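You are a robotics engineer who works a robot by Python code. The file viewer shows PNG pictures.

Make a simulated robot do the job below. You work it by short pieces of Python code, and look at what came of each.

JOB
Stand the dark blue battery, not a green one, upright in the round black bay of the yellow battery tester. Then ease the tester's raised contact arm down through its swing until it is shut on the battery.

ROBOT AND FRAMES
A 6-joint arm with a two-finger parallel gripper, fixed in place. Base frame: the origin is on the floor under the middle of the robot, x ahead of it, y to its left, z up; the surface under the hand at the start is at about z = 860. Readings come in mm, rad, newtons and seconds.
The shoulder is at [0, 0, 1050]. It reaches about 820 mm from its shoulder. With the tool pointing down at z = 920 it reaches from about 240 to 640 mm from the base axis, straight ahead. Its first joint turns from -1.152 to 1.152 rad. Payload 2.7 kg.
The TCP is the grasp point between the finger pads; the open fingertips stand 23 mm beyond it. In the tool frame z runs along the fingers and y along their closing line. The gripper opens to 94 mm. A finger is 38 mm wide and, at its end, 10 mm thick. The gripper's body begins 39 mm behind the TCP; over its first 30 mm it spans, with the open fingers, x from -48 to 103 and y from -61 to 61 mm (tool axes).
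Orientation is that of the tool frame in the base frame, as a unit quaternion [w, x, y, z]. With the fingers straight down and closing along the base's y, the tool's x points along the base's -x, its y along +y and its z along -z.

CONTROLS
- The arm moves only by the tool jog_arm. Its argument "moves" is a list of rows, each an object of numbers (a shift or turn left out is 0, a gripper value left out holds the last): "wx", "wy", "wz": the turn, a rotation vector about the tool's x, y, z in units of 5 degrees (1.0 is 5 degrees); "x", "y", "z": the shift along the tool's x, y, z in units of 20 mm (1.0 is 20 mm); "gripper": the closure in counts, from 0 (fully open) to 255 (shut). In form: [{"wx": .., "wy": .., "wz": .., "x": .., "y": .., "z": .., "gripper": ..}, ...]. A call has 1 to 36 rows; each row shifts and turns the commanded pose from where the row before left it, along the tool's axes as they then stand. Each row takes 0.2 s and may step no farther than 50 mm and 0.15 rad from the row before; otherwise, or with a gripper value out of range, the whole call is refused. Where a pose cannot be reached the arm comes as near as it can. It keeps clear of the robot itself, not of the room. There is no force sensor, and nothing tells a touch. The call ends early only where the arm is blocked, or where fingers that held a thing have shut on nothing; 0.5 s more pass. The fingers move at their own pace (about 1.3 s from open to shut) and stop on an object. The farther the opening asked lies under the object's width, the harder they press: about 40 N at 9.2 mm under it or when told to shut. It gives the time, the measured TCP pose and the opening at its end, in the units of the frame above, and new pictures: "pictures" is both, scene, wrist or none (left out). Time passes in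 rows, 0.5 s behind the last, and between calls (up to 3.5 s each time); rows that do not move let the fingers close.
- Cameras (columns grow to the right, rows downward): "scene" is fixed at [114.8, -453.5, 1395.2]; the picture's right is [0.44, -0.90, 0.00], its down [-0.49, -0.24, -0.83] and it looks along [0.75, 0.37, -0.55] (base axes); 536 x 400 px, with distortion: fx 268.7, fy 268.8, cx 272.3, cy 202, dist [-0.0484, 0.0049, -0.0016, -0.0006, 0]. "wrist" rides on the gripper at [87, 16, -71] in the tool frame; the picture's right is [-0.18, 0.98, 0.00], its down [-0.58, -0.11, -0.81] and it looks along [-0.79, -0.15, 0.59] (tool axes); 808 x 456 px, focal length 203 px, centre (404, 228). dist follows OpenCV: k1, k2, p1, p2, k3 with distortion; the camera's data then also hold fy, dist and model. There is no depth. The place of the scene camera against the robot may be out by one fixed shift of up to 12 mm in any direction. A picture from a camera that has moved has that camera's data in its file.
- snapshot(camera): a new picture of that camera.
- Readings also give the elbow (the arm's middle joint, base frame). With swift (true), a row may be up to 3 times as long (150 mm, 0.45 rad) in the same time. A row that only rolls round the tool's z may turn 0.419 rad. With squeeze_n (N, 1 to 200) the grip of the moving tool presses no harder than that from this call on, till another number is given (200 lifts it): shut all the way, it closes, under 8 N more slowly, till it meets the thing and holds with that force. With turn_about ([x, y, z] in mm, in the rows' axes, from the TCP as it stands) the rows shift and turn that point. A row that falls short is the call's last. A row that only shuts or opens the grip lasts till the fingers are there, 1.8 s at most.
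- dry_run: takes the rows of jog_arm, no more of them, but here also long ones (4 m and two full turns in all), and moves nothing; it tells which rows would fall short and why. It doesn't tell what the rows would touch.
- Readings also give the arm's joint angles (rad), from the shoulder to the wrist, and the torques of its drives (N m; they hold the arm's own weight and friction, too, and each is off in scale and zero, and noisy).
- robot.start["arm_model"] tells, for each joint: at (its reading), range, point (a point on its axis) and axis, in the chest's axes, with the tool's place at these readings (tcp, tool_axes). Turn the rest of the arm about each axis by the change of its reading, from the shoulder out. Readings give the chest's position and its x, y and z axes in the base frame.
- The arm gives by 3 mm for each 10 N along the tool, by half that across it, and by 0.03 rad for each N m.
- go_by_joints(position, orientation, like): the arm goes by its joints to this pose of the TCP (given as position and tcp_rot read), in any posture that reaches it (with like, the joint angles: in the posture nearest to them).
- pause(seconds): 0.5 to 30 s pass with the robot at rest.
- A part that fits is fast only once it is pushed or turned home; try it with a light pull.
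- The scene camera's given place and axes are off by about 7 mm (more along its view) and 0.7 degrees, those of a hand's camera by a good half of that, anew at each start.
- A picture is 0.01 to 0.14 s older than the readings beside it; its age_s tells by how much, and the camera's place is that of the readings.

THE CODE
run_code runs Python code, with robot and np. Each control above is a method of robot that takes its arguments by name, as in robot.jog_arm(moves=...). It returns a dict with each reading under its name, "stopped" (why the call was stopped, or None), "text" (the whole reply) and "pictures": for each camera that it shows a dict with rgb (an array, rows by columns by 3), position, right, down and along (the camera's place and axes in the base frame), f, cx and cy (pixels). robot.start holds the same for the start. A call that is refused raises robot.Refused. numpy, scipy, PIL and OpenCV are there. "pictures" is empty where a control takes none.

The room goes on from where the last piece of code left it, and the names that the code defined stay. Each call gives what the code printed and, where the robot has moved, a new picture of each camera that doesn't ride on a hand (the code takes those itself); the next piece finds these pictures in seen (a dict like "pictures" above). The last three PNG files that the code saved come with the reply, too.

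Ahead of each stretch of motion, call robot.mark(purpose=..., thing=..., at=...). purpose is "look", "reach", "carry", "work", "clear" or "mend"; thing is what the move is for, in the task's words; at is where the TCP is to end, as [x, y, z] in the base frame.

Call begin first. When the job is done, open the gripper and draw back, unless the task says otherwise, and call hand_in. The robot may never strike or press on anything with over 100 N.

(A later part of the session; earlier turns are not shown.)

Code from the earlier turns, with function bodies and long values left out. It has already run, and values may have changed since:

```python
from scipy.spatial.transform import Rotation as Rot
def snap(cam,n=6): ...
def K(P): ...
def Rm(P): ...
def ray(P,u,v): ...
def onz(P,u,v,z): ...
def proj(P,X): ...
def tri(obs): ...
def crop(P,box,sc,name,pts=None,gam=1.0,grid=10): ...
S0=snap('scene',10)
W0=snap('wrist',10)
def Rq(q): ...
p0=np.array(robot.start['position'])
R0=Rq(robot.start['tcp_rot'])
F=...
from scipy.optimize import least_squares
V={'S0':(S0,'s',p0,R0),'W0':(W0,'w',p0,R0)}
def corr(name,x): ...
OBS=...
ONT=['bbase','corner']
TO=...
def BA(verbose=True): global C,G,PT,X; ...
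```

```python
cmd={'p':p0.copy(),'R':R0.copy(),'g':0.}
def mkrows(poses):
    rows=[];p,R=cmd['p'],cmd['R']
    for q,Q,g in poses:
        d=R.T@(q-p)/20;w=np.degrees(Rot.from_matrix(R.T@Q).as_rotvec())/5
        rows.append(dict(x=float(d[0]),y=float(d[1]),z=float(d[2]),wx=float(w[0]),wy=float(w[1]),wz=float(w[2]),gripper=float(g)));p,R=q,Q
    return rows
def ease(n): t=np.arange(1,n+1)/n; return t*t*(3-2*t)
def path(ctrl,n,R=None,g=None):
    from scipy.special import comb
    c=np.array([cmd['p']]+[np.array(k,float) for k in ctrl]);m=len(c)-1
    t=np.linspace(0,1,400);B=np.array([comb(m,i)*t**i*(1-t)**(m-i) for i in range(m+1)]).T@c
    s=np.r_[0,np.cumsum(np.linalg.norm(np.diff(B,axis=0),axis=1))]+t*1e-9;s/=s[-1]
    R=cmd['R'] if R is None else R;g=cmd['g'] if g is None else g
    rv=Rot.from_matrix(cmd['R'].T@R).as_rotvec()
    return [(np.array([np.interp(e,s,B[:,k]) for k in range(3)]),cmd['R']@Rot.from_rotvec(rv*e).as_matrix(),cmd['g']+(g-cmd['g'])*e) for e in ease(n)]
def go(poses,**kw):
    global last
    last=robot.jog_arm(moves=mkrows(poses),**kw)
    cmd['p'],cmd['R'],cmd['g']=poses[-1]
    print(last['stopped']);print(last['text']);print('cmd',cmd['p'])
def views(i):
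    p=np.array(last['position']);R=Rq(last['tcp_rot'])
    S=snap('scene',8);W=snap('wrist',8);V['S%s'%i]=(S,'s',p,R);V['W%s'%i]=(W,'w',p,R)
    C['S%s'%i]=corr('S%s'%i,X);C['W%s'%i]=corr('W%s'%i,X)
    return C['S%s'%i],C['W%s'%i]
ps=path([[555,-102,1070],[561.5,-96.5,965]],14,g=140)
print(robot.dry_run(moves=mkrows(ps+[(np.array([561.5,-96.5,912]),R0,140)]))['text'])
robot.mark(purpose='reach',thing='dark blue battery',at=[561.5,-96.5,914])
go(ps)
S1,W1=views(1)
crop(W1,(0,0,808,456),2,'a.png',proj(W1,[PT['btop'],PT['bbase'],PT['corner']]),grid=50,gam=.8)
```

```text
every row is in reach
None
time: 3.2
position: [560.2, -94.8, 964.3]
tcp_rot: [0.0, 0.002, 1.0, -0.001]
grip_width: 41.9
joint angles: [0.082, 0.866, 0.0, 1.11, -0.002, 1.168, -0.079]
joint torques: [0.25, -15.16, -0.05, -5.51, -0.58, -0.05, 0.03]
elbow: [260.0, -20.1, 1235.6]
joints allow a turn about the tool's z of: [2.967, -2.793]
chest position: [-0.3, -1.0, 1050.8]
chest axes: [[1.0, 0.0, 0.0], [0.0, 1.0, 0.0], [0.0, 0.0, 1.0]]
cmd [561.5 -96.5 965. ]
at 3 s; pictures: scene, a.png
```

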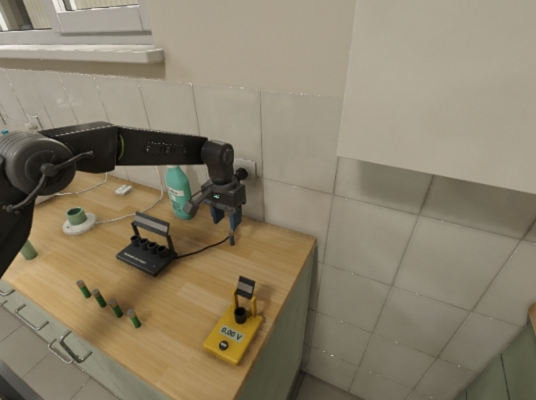

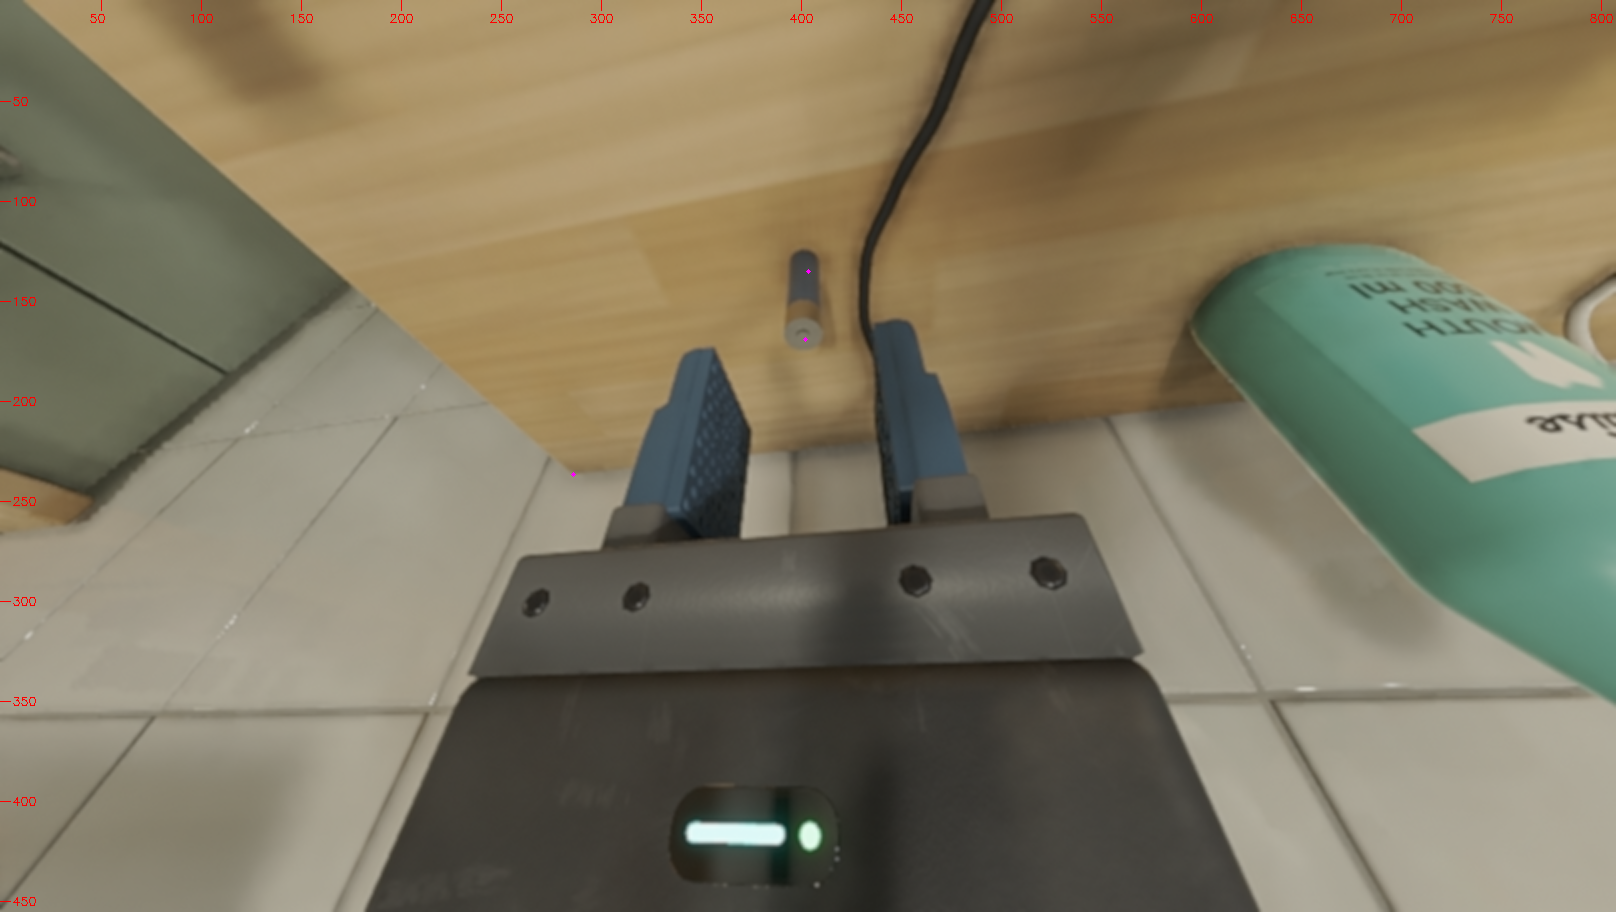

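```python
crop(W1,(370,112,435,185),14,'a.png',grid=5,gam=.8)
crop(S1,(180,175,260,250),14,'b.png',grid=5,gam=.6)
crop(W1,(255,210,320,260),14,'c.png',grid=5,gam=.8)
print(V['W1'][0]['position'],V['W1'][0]['along'], V['W1'][3].T@(V['W1'][0]['position']-V['W1'][2]), R0.T@(W0['position']-p0))
print(W1['rgb'][135:145,398:405].mean((0,1)), W1['rgb'][300:320,620:650].mean((0,1)))
```

```text
[ 475.4  -80.1 1033.1] [ 0.79 -0.15 -0.59] [ 84.86  14.22 -68.83] [ 86.1  15.  -70.6]
[51.68 52.57 51.86] [144.97 139.63 122.03]
at 3 s; pictures: a.png, b.png, c.png
```

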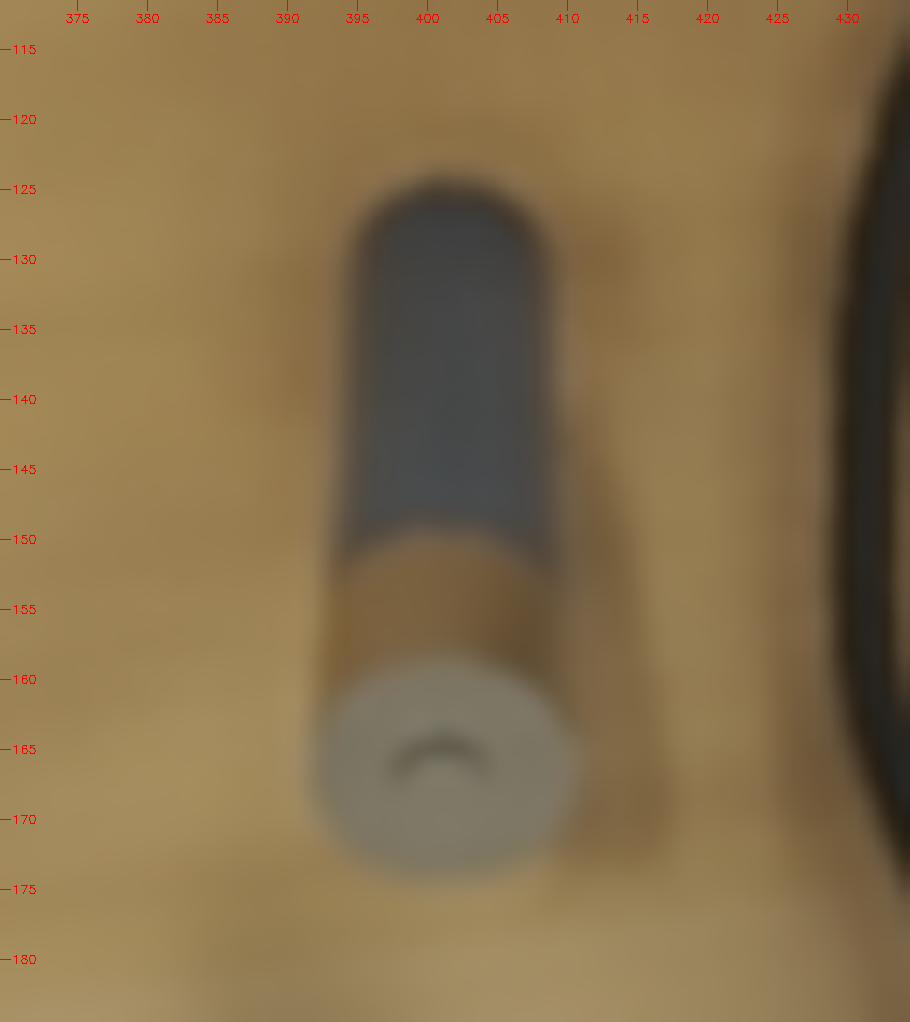

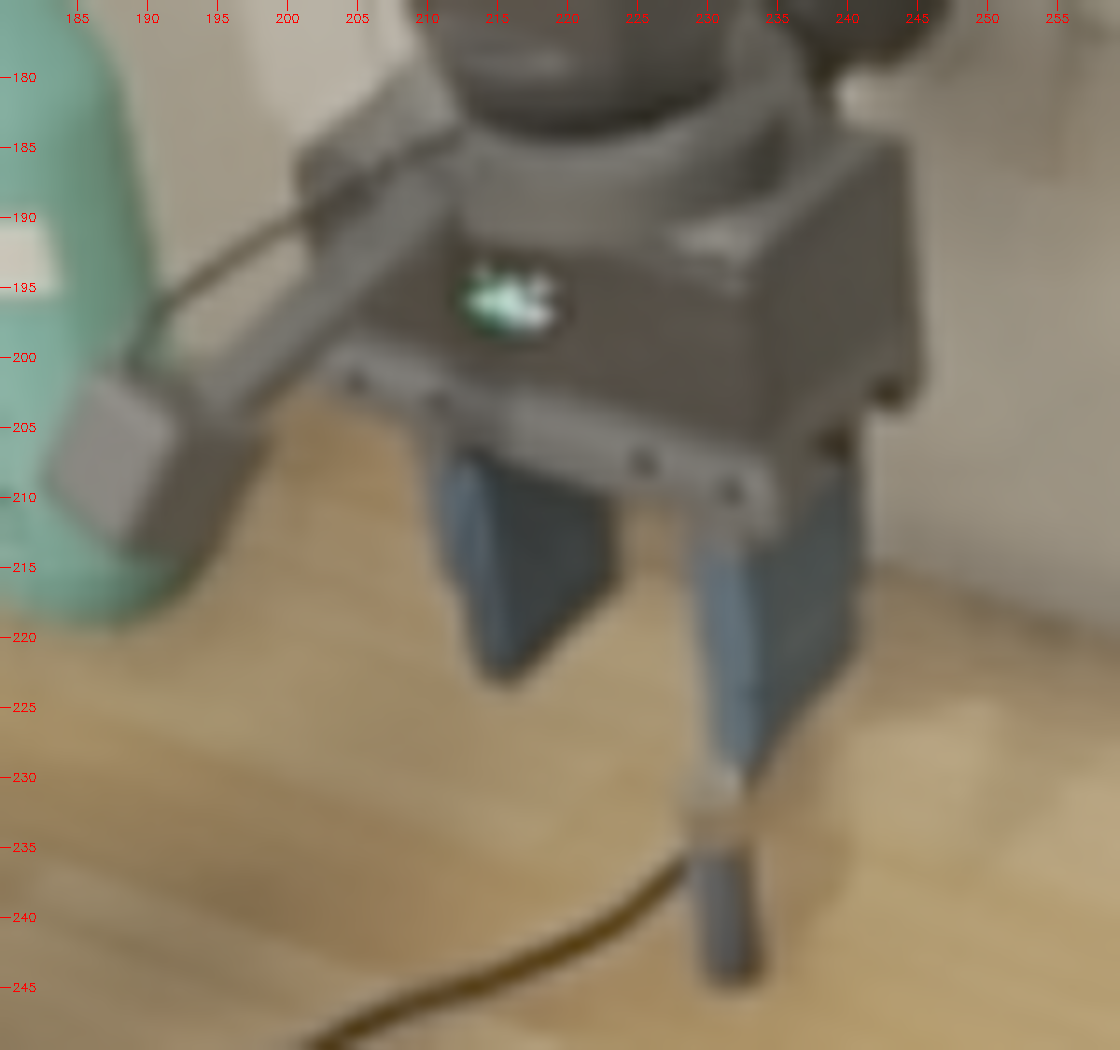

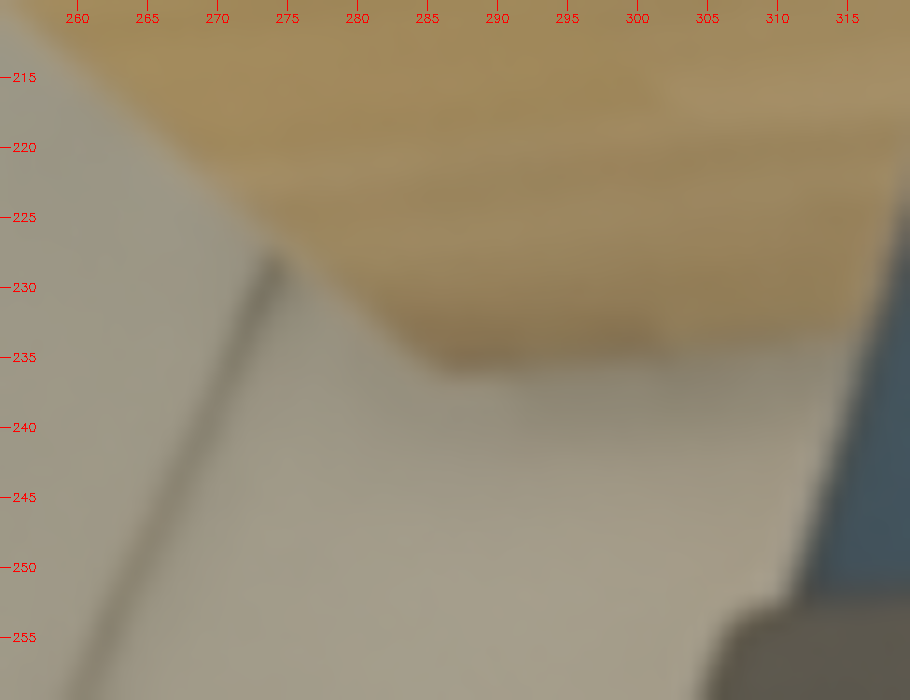

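```python
print(robot.snapshot(camera='wrist')['text'])
AM=robot.start['arm_model']
def FK(q):
    p=np.array(AM['tcp'],float);R=np.array(AM['tool_axes']).T
    for i in range(6,-1,-1):
        ax=np.array(AM['axis'][i]);
        if not ax.any(): continue
        M=Rot.from_rotvec(ax/np.linalg.norm(ax)*(q[i]-AM['at'][i])).as_matrix();o=np.array(AM['point'][i]);p=o+M@(p-o);R=M@R
    return p+[0,0,1050],R
print(FK(robot.start['joint angles'])[0],FK(last['joint angles'])[0])
HC=np.array([86.5,15.5,-70.6]);HR=R0.T@Rm(W0)
POSE={'0':(p0,R0)}
def setpose(i):
    W=V['W%s'%i][0];R=Rot.from_matrix([Rq(last['tcp_rot']),Rm(W)@HR.T,FK(last['joint angles'])[1]]).mean().as_matrix()
    e=np.array([last['position'],W['position']-R@HC,FK(last['joint angles'])[0]]);print('est',e.tolist(),'cmd',cmd['p'])
    POSE[str(i)]=(e.mean(0),R)
setpose(1)
def pose(i,x=None,D=None):
    p,R=POSE[i]
    if D is not None and i in D: return p+D[i][:3],Rot.from_rotvec(D[i][3:]).as_matrix()@R
    return p,R
def corr(name,x,D=None):
    P,k,_,_=V[name];Q=dict(P)
    if k=='s':
        M=Rot.from_rotvec(x[3:6]).as_matrix()@Rm(P);Q['position']=P['position']+x[0:3]
    else:
        p,R=pose(name[1:],x,D);M=R@Rot.from_rotvec(x[9:12]).as_matrix()@HR;Q['position']=p+R@(HC+x[6:9])
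    Q['right'],Q['down'],Q['along']=M.T
    return Q
def views(i):
    S=snap('scene',8);W=snap('wrist',8);V['S%s'%i]=(S,'s',0,0);V['W%s'%i]=(W,'w',0,0);setpose(i)
    C['S%s'%i]=corr('S%s'%i,X);C['W%s'%i]=corr('W%s'%i,X)
    return C['S%s'%i],C['W%s'%i]
EXTRA=[lambda P:(P['btop']-P['bbase'])[:2]/.1]
def BA(show=None):
    global X,PT,C,G,DD
    names=list(OBS);ids=list(POSE);m=20+6*len(ids)
    x0=np.r_[X[:20],np.zeros(6*len(ids)),np.concatenate([tri([(C[n],u,v) for n,u,v in OBS[k]])[0] for k in names])]
    def un(x): return {k:x[20+6*i:26+6*i] for i,k in enumerate(ids)},{k:x[m+3*i:m+3+3*i] for i,k in enumerate(names)}
    def res(x):
        D,P=un(x);C={n:corr(n,x,D) for n in V};g=x[12:20];r=[x[0:3]/9,x[3:6]/.012,x[6:9]/3,x[9:12]/.006,[(g[0]-47.5)/.7,(g[1]-19)/.5,(g[2]-23)/.5,(g[7]-860)/5]]
        for k in ids: r.append(D[k]/[.6,.6,.6,.002,.002,.002])
        for n,f,u,v in TO:
            p,R=pose(n[1:],x,D);r.append((proj(C[n],p+R@np.array(f(g)))[0]-[u,v])/.5)
        for k in names:
            for n,u,v in OBS[k]: r.append((proj(C[n],P[k])[0]-[u,v])/.4)
            if k in ONT: r.append([(P[k][2]-g[7])/1])
        for f in EXTRA: r.append(np.atleast_1d(f(P)))
        return np.concatenate(r)
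    o=least_squares(res,x0,loss='soft_l1',x_scale='jac',f_scale=1.5,max_nfev=30);X=o.x;G=X[12:20]
    DD,PT=un(X);C={n:corr(n,X,DD) for n in V}
    sd=np.sqrt(np.diag(np.linalg.inv(o.jac.T@o.jac)))
    print('cost',o.cost,len(o.fun)-len(X));print(X[:3],np.degrees(X[3:6]),X[6:9],np.degrees(X[9:12]),G);print({k:pose(k,X,DD)[0] for k in ids})
    for i,k in enumerate(names):
        if show is None or k in show: print(k,PT[k],'sd',sd[m+3*i:m+3+3*i],np.concatenate([proj(C[n],PT[k])[0]-[u,v] for n,u,v in OBS[k]]).round(1))
OBS['btop'].append(('W1',401.2,166.7));OBS['bbase'].append(('W1',401.6,131.2));OBS['corner'].append(('W1',286,236.7))
TO+=[('S1',lambda g:[g[3],-g[4],g[6]],231.8,209.5),('S1',lambda g:[g[3],-g[5],g[6]],225.5,207.6),('S1',lambda g:[g[3],g[5],g[6]],210.8,203.3),('S1',lambda g:[g[3],g[4],g[6]],204.9,201.7)]
BA(['bay','tipL','tipR','btop','bbase','corner'])
print('diam',np.linalg.norm(onz(C['W1'],391.7,166.7,PT['btop'][2])-onz(C['W1'],410.8,166.7,PT['btop'][2])))
```

```text
taken
[ 401.39 -233.43 1192.1 ] [561.02 -95.12 963.77]
est [[560.2, -94.8, 964.3], [561.7886292871422, -95.98184747608082, 962.448519827004], [561.0220709440152, -95.1242752374222, 963.7699890339572]] cmd [561.5 -96.5 965. ]
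cost 11.328145439810578 63
[ 0.16  9.04 -8.94] [-0.32  1.13 -0.39] [-1.42  1.24  2.18] [ 0.01  0.06 -0.42] [ 48.    18.19  22.9   26.16  39.35  21.58 -48.23 858.25]
{'0': array([ 401.5 , -233.44, 1191.29]), '1': array([561.2 , -95.29, 963.58])}
bay [ 369.94 -246.36  903.2 ] sd [1.12 0.88 2.66] [-0.2  0.1 -0.1  0.1]
tipL [ 406.63 -229.98  964.56] sd [1.14 0.77 2.35] [ 0.2 -0.1  0.1 -0.1]
tipR [ 407.41 -263.35  961.95] sd [1.13 0.81 2.26] [-0.2  0.1 -0.   0.1]
btop [567.32 -97.24 907.71] sd [1.18 0.65 1.48] [-0.2  0.1 -0.   0.1 -0.1 -0. ]
bbase [567.32 -97.25 858.49] sd [1.18 0.65 1.78] [-0.   0.3 -0.1 -0.7  0.1  0.3]
corner [ 697.6  -303.26  857.94] sd [1.78 1.43 1.67] [-0.1 -0.4 -0.   0.2 -0.1 -0.2]
diam 13.974093460101196
at 3 s; pictures: none, as the robot has not moved
```

```python
b=PT['bay'];t=np.linspace(0,2*np.pi,24,endpoint=False)
def circ(c,r,z=None): return np.c_[c[0]+r*np.cos(t),c[1]+r*np.sin(t),np.full(len(t),c[2] if z is None else z)]
pts=np.r_[circ(b,8.3),circ(b,12),circ(b,12,b[2]-26)]
crop(C['S0'],(222,268,268,330),18,'a.png',proj(C['S0'],pts),gam=.6,grid=5)
crop(C['W0'],(360,5,425,90),13,'b.png',proj(C['W0'],pts[:48]),gam=.6,grid=5)
print('hinge',tri([(C['S0'],235,291.5),(C['W0'],405.3,51.8)]),tri([(C['S0'],251,298),(C['W0'],376.8,58.3)]))
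print('plate',tri([(C['S0'],262.3,316.7),(C['W0'],368,53)]),tri([(C['S0'],230.5,303.5),(C['W0'],420.5,42)]))
for k in('stA','stB','stC','stD'):print(k,PT[k])
```

```text
hinge (array([ 388.54, -228.15,  933.59]), [array([ 0.2, -0.1]), array([ 0.1, -0.4])]) (array([ 388.53, -264.86,  934.28]), [array([ 0.1, -0. ]), array([ 0. , -0.2])])
plate (array([ 393.84, -284.89,  875.38]), [array([-0.1,  0.1]), array([-0.1,  0.3])]) (array([ 395.06, -206.72,  871.52]), [array([ 0.4, -0.2]), array([ 0.3, -0.7])])
stA [ 400.54 -230.46  954.97]
stB [ 400.12 -262.37  956.21]
stC [ 392.87 -230.07  941.16]
stD [ 392.14 -262.39  943.55]
at 3 s; pictures: a.png, b.png
```

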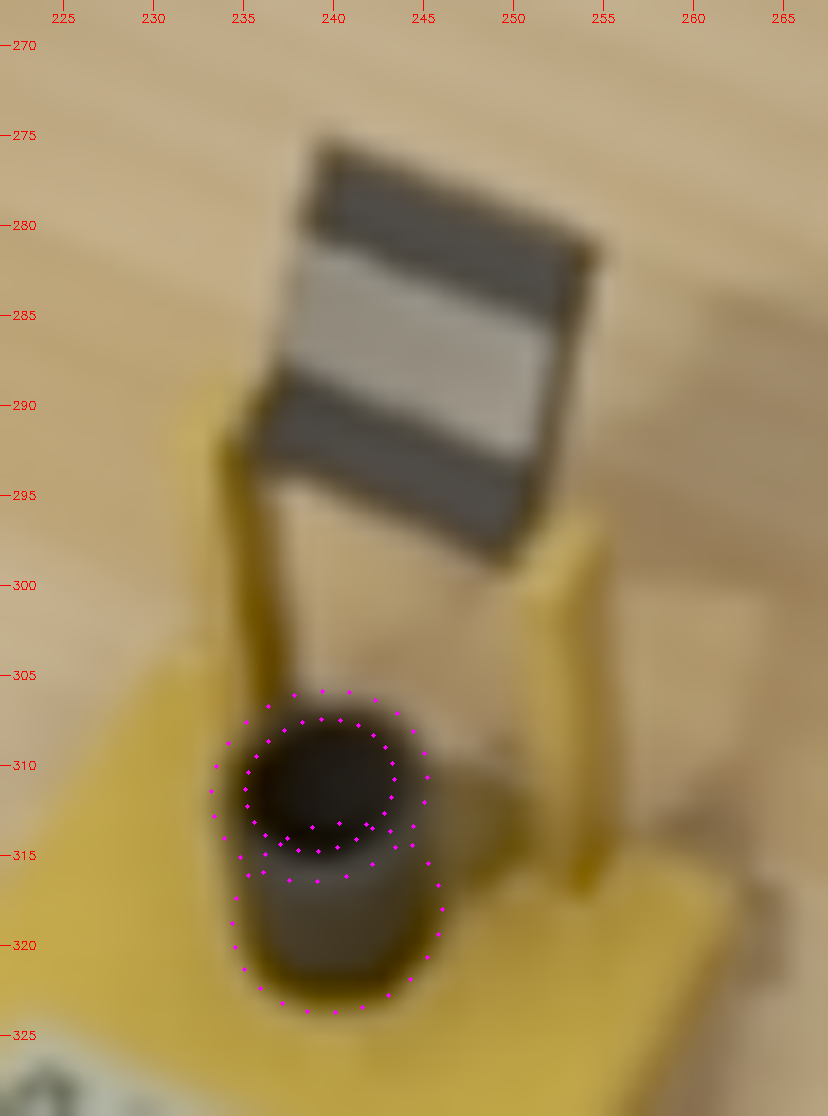

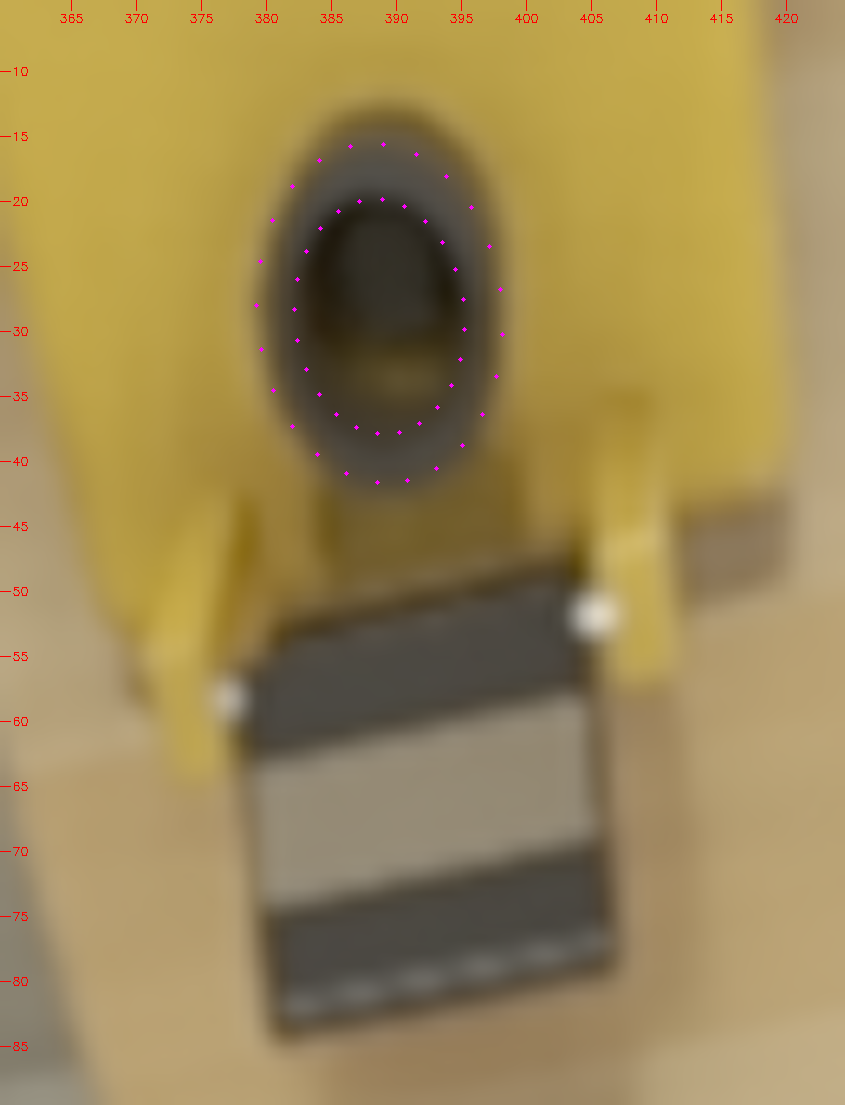

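```python
robot.mark(purpose='reach',thing='dark blue battery',at=[559,-97.5,914])
ps=path([[559.1,-98.4,945],[559.1,-98.4,915.5]],6,g=170)
ps.append((ps[-1][0],R0,255))
go(ps,squeeze_n=16)
S2,W2=views(2)
crop(W2,(330,110,480,280),6,'a.png',proj(W2,np.r_[circ(PT['btop'],7),circ(PT['bbase'],7)]),gam=.7)
```

```text
None
time: 6.2
position: [559.1, -97.5, 914.7]
tcp_rot: [0.0, 0.002, 1.0, -0.001]
grip_width: 13.0
joint angles: [0.089, 0.93, 0.0, 1.15, -0.002, 1.063, -0.084]
joint torques: [-0.22, -14.54, 0.13, -5.4, -0.58, 0.07, 0.07]
elbow: [272.4, -22.4, 1217.6]
joints allow a turn about the tool's z of: [2.967, -2.793]
chest position: [-0.3, -1.0, 1050.8]
chest axes: [[1.0, 0.0, 0.0], [0.0, 1.0, 0.0], [0.0, 0.0, 1.0]]
cmd [559.1 -98.4 915.5]
est [[559.1, -97.5, 914.7], [558.9651055278887, -99.40723392355468, 915.2254751975086], [559.8288440888726, -98.9865574109742, 915.4790314110843]] cmd [559.1 -98.4 915.5]
at 6 s; pictures: scene, a.png
```

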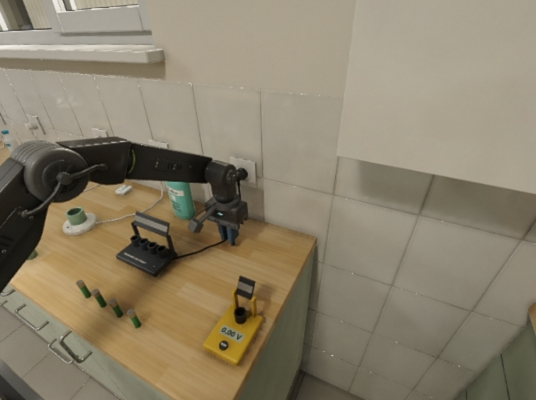

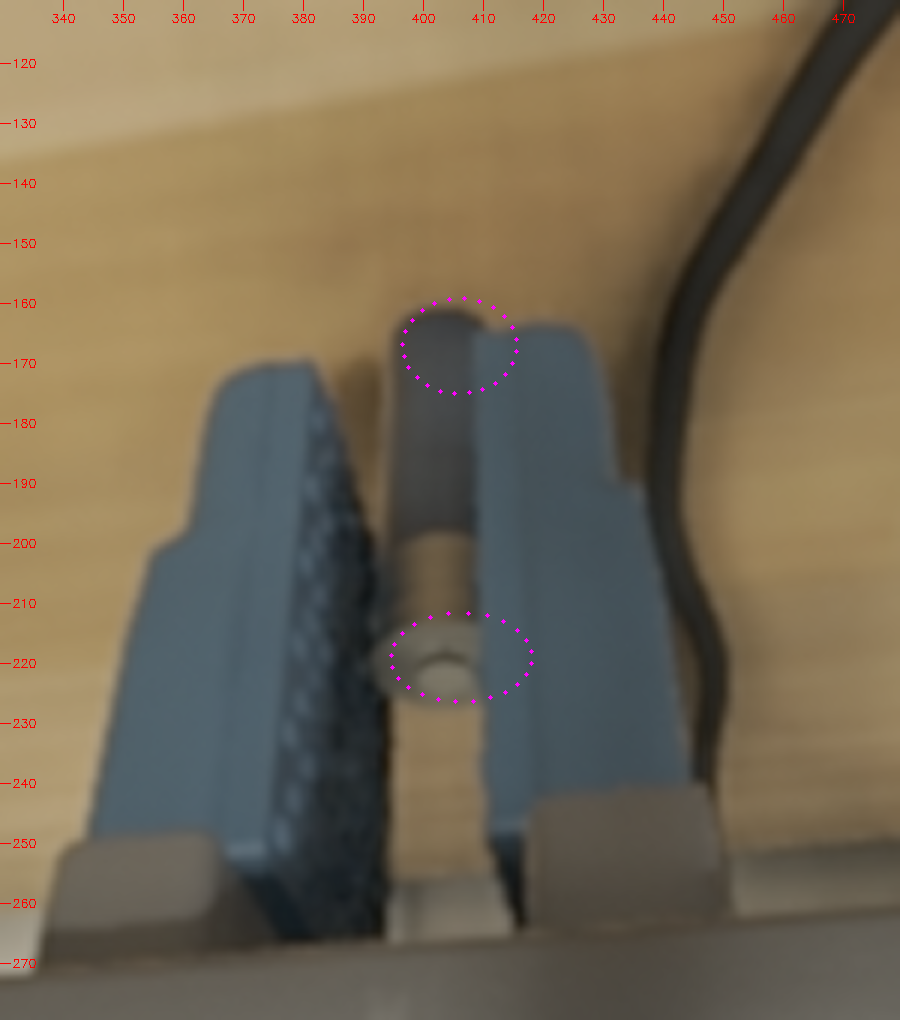

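```python
ps=path([[559,-98.4,1060],[420,-150,1075],[358,-240,1075],[361.3,-246.4,1005]],18)
print(np.array([p[0] for p in ps]))
robot.mark(purpose='carry',thing='dark blue battery',at=[361.3,-246.4,934])
go(ps)
S3,W3=views(3)
pts=np.r_[circ(PT['bay'],8.3),[PT[k] for k in('stA','stB','stC','stD','tipL','tipR')]]
crop(W3,(340,90,470,240),8,'a.png',proj(W3,pts),gam=.6,grid=5)
crop(S3,(190,220,280,335),10,'b.png',gam=.6,grid=5)
crop(W3,(0,0,808,456),2,'c.png',grid=50,gam=.8)
```

```text
[[ 559.07  -98.41  918.7 ]
 [ 558.7   -98.55  927.81]
 [ 557.18  -99.14  942.  ]
 [ 553.3  -100.71  960.23]
 [ 545.64 -103.99  981.01]
 [ 533.1  -109.77 1002.24]
 [ 515.61 -118.52 1021.62]
 [ 494.29 -130.22 1037.47]
 [ 470.84 -144.42 1049.08]
 [ 446.88 -160.54 1056.36]
 [ 423.8  -177.89 1059.45]
 [ 402.8  -195.7  1058.36]
 [ 385.06 -212.94 1052.96]
 [ 371.85 -228.02 1043.12]
 [ 364.24 -238.76 1029.96]
 [ 361.53 -244.19 1017.09]
 [ 361.2  -246.04 1008.18]
 [ 361.3  -246.4  1005.  ]]
None
time: 10.4
position: [362.7, -245.9, 1006.1]
tcp_rot: [0.001, 0.001, 1.0, 0.0]
grip_width: 12.7
joint angles: [0.485, 0.407, 0.0, 1.754, 0.0, 0.976, -0.483]
joint torques: [-0.31, -10.62, 0.11, -5.46, -0.54, -0.03, 0.08]
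elbow: [134.1, -69.4, 1334.0]
joints allow a turn about the tool's z of: [3.491, -2.443]
chest position: [-0.3, -1.0, 1050.8]
chest axes: [[1.0, 0.0, 0.0], [0.0, 1.0, 0.0], [0.0, 0.0, 1.0]]
cmd [ 361.3 -246.4 1005. ]
est [[362.7, -245.9, 1006.1], [361.87497133604916, -245.60628189875683, 1005.2830689205502], [362.19280979691956, -245.74314076185576, 1006.1272430984344]] cmd [ 361.3 -246.4 1005. ]
at 10 s; pictures: scene, a.png, b.png, c.png
```

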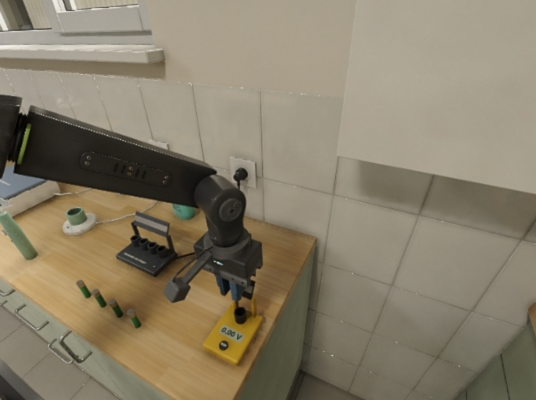

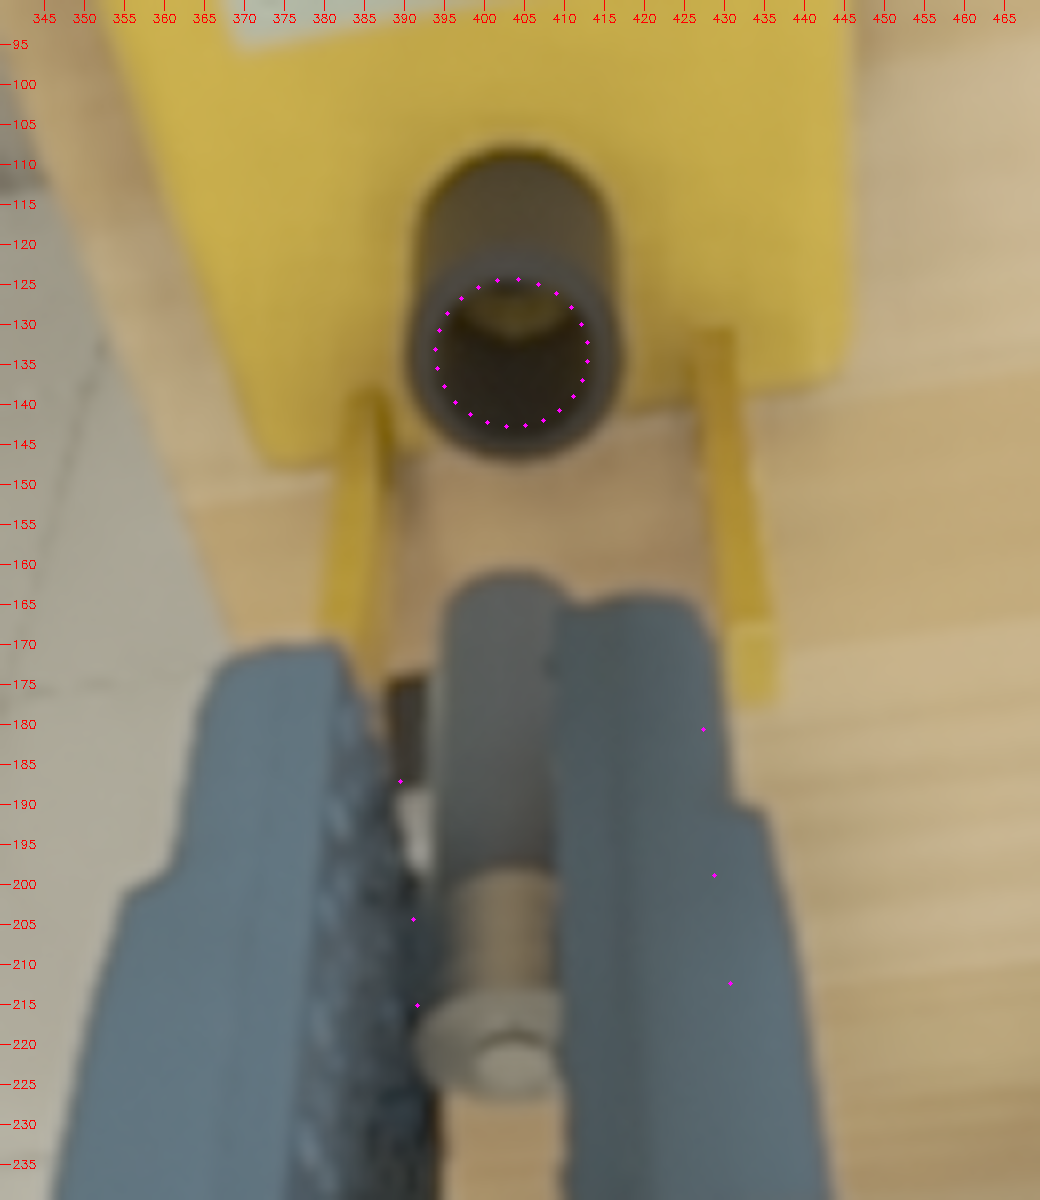

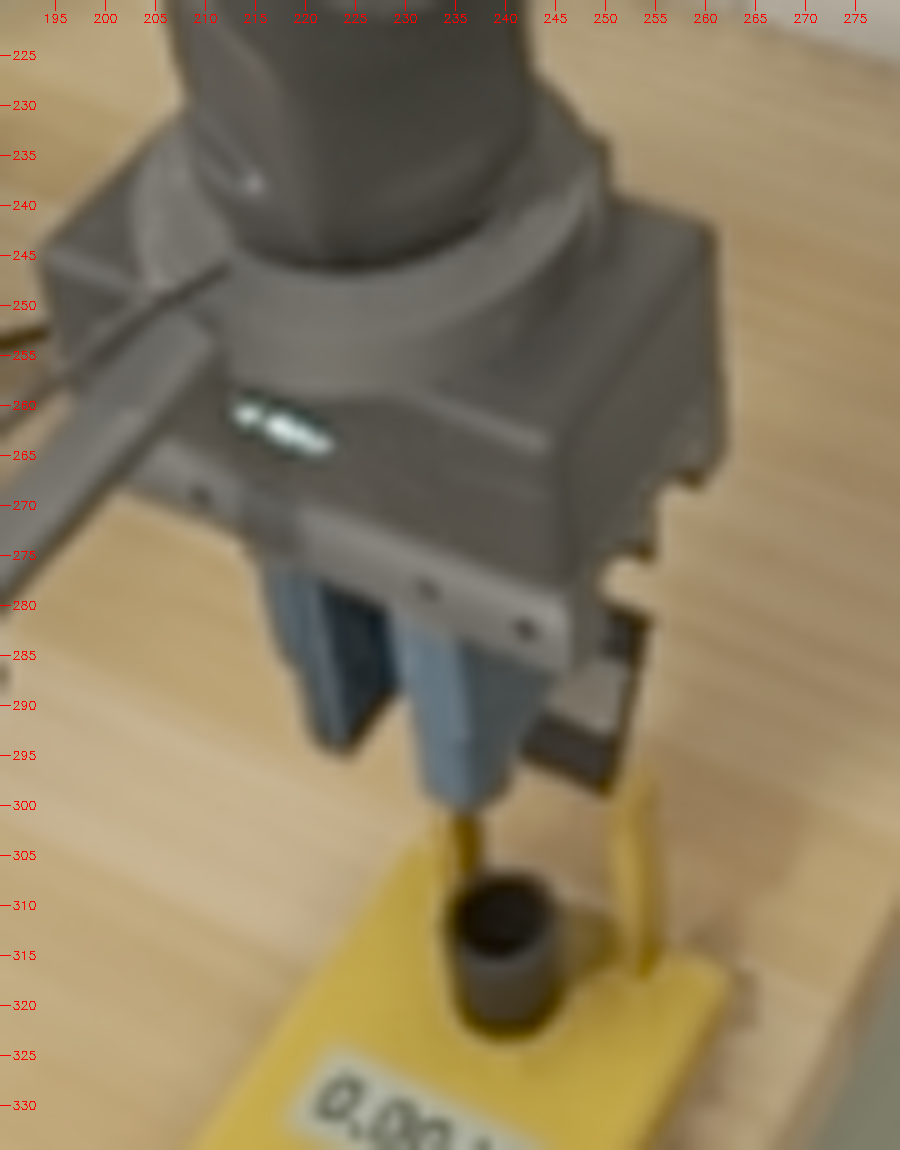

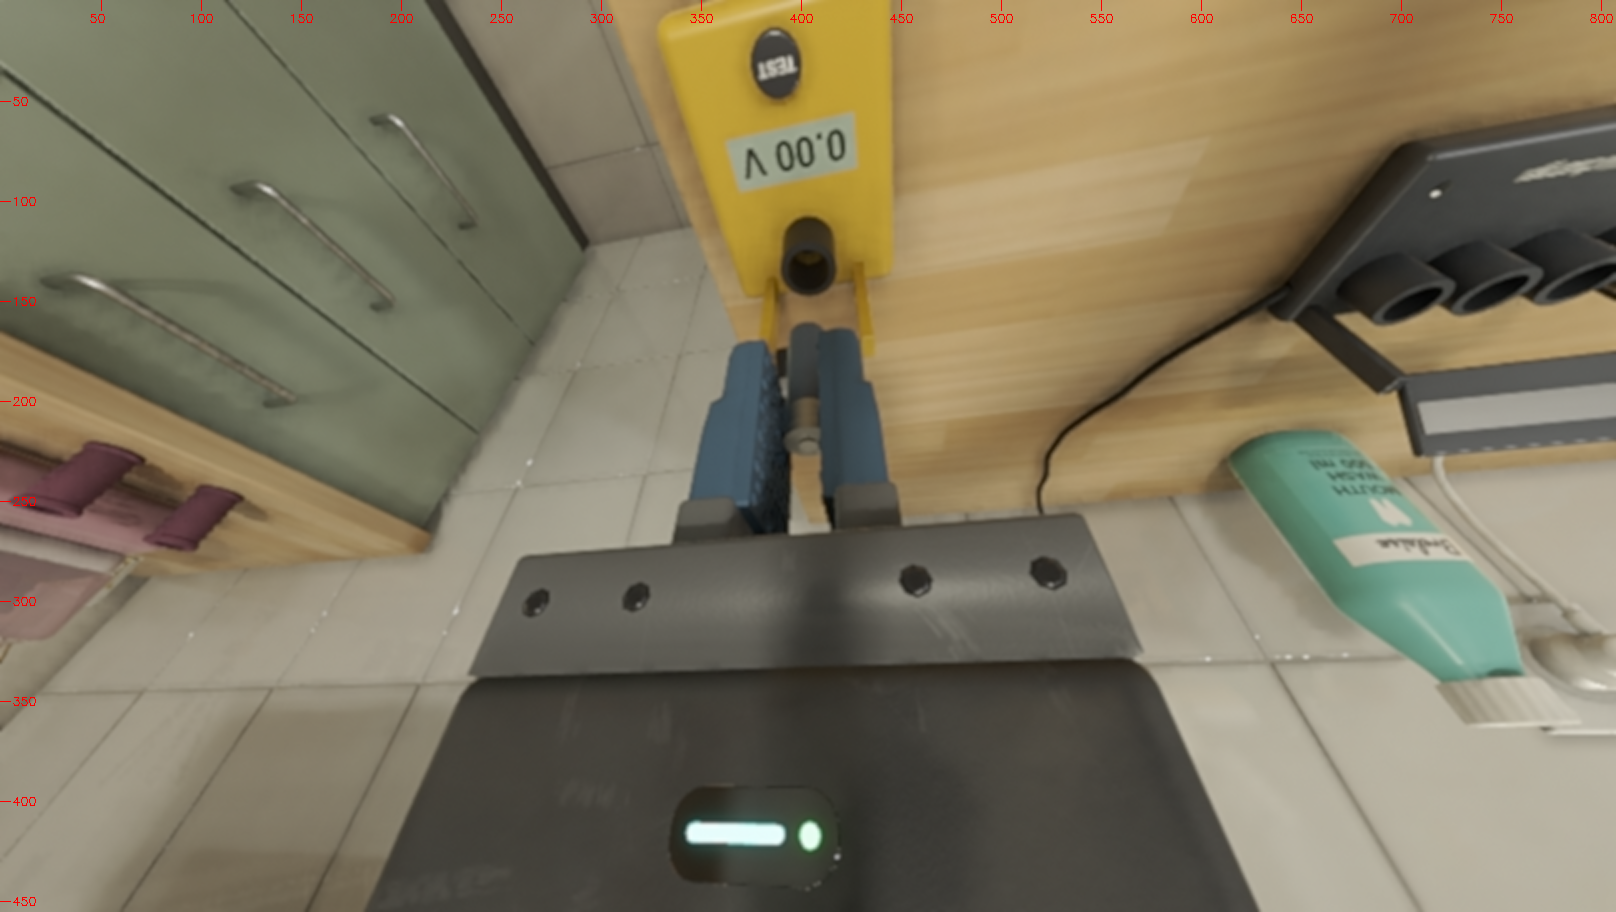

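```python
OBS['bay'].append(('W3',403.8,134.2));OBS['led'].append(('W3',717.2,95.8));OBS['stD'].append(('W3',389.3,188))
OBS['l1'].append(('W3',713.3,217));OBS['l2'].append(('W3',708.3,201))
TO+=[('S3',lambda g:[g[3],-g[4],g[6]],242,282.3),('S3',lambda g:[g[3],-g[5],g[6]],232.3,278.3),('S3',lambda g:[g[3],g[5],g[6]],209.5,269)]
BA(['bay','tipL','tipR','btop','bbase','corner','led','l1','l2','stA','stB','stC','stD'])
p2,R2=pose('2',X,DD);p3,R3=pose('3',X,DD);W3=C['W3']
print('in hand by grasp',R2.T@(PT['btop']-p2),R2.T@(PT['bbase']-p2))
zt=(R2.T@(PT['btop']-p2))[2]
for dz in(-1,0,1):
    top=onz(W3,403.5,220.2,p3[2]-zt-dz);bot=onz(W3,403.6,160.5,p3[2]-zt-dz-49.2)+7*np.array([.983,-.184,0])
    print(dz,R3.T@(top-p3),R3.T@(bot-p3),top,bot)
top=onz(W3,403.5,220.2,p3[2]-zt);bot=onz(W3,403.6,160.5,p3[2]-zt-49.2)+7*np.array([.983,-.184,0])
b=PT['bay']
crop(W3,(380,100,430,180),15,'a.png',proj(W3,np.r_[circ(b,8.3),circ(b,11.8),circ(b,11.8,b[2]-26),circ(bot,7)]),gam=.6,grid=5)
```

```text
cost 14.024133454695587 79
[ 1.5  10.2  -9.39] [-0.32  1.18 -0.43] [-1.77  1.17  2.45] [ 0.02  0.1  -0.43] [ 47.83  18.13  22.9   26.04  39.2   21.5  -48.   858.31]
{'0': array([ 401.56, -233.36, 1191.37]), '1': array([561.2 , -95.32, 963.68]), '2': array([559.3 , -98.63, 915.13]), '3': array([ 362.2 , -245.81, 1005.65])}
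bay [ 370.01 -246.18  903.49] sd [0.94 0.59 1.72] [-0.2  0.3  0.1  0.  -0.   0.1]
tipL [ 406.47 -229.95  965.6 ] sd [1.03 0.65 2.02] [ 0.2 -0.1  0.1 -0.1]
tipR [ 407.24 -263.18  962.99] sd [1.01 0.66 1.9 ] [-0.1  0.1 -0.   0.1]
stA [ 400.4  -230.44  956.06] sd [0.99 0.66 2.  ] [-0.  0. -0.  0.]
stB [ 399.98 -262.2   957.28] sd [0.97 0.66 1.88] [-0.1  0.  -0.   0. ]
stC [ 392.75 -230.05  942.33] sd [0.97 0.67 2.04] [ 0. -0.  0. -0.]
stD [ 391.99 -262.43  944.5 ] sd [0.91 0.58 1.34] [-0.   0.2 -0.2  0.   0.2  0.1]
led [398.73  24.5  876.69] sd [1.24 1.93 2.18] [ 0.4  0.1 -0.1  0.2  0.1 -0.1]
l1 [467.02  20.07 956.79] sd [1.42 1.71 1.65] [-0.1  0.1  0.2 -0.2 -0.2  0.2]
l2 [459.49  19.75 943.71] sd [1.38 1.7  1.7 ] [ 0.  -0.5 -0.1 -0.1  0.  -0.1]
btop [567.37 -97.31 907.75] sd [1.14 0.63 1.44] [-0.2  0.1  0.   0.2 -0.1 -0. ]
bbase [567.36 -97.31 858.57] sd [1.14 0.63 1.72] [-0.   0.4  0.  -0.6  0.1  0.3]
corner [ 697.38 -302.96  857.97] sd [1.65 1.26 1.61] [-0.  -0.4  0.   0.2 -0.1 -0.2]
in hand by grasp [-8.07  1.36  7.37] [-8.13  1.44 56.55]
-1 [-7.07 -0.18  6.39] [-8.02 -0.41 55.59] [ 369.29 -246.01  999.28] [ 370.38 -246.31  950.08]
0 [-8.31 -0.41  7.39] [-8.72 -0.54 56.6 ] [ 370.52 -246.24  998.28] [ 371.08 -246.44  949.08]
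1 [-9.54 -0.64  8.4 ] [-9.41 -0.67 57.6 ] [ 371.76 -246.47  997.28] [ 371.77 -246.57  948.08]
at 10 s; pictures: a.png
```

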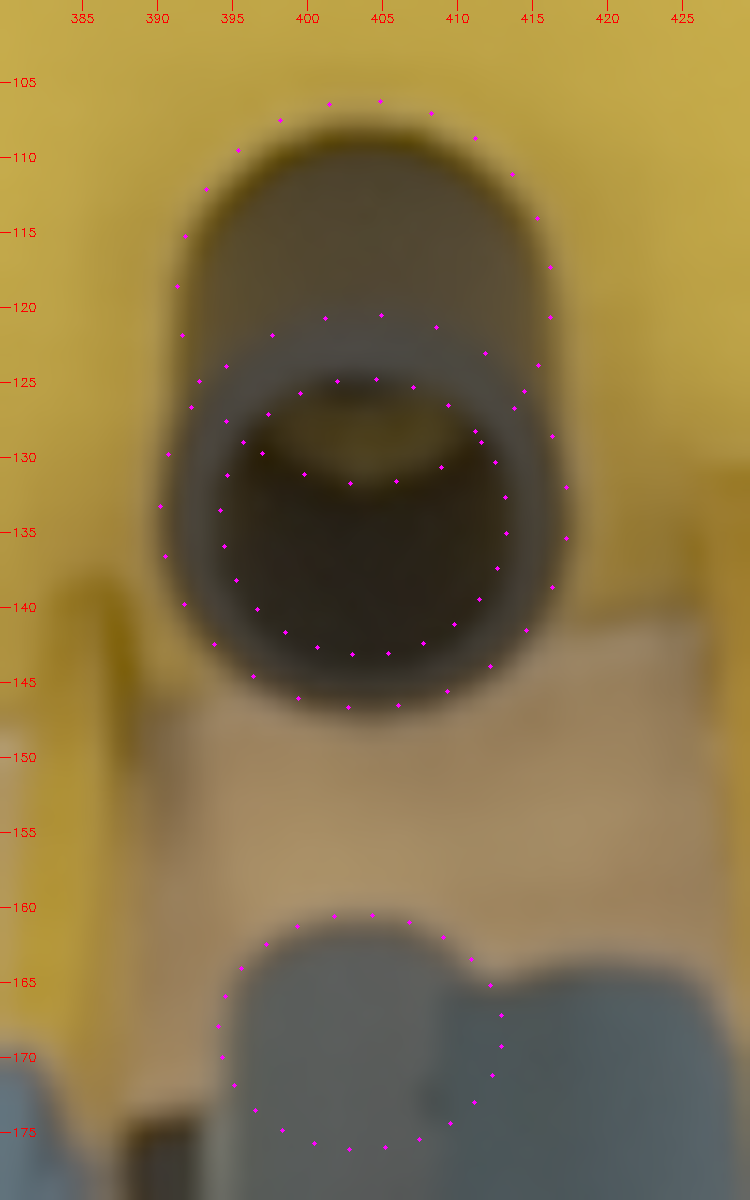

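```python
BH=R3.T@(bot-p3)
go(path([[360.7,-246.3,963.5]],5))
S4,W4=views(4)
p4,R4=POSE['4'];bb=p4+R4@BH;print(bb,b)
crop(W4,(375,125,435,200),15,'a.png',proj(W4,np.r_[circ(b,8.3),circ(b,11.8),circ(b,11.8,b[2]-24)]),gam=.55,grid=5)
crop(W4,(375,125,435,200),15,'b.png',gam=.55,grid=5)
crop(S4,(205,270,270,335),14,'c.png',gam=.6,grid=5)
```

```text
None
time: 11.8
position: [361.3, -247.2, 963.8]
tcp_rot: [0.001, 0.001, 1.0, 0.0]
grip_width: 12.7
joint angles: [0.489, 0.476, 0.0, 1.799, 0.0, 0.862, -0.485]
joint torques: [-0.08, -10.57, -0.04, -4.91, -0.58, -0.06, 0.07]
elbow: [153.1, -82.3, 1320.8]
joints allow a turn about the tool's z of: [3.491, -2.443]
chest position: [-0.3, -1.0, 1050.8]
chest axes: [[1.0, 0.0, 0.0], [0.0, 1.0, 0.0], [0.0, 0.0, 1.0]]
cmd [ 360.7 -246.3  963.5]
est [[361.3, -247.2, 963.8], [360.8957611165549, -246.336507578965, 963.5155064603675], [360.9562274421468, -247.0552407544232, 963.9051244985869]] cmd [ 360.7 -246.3  963.5]
[ 369.96 -247.5   907.18] [ 370.01 -246.18  903.49]
at 12 s; pictures: scene, a.png, b.png, c.png
```

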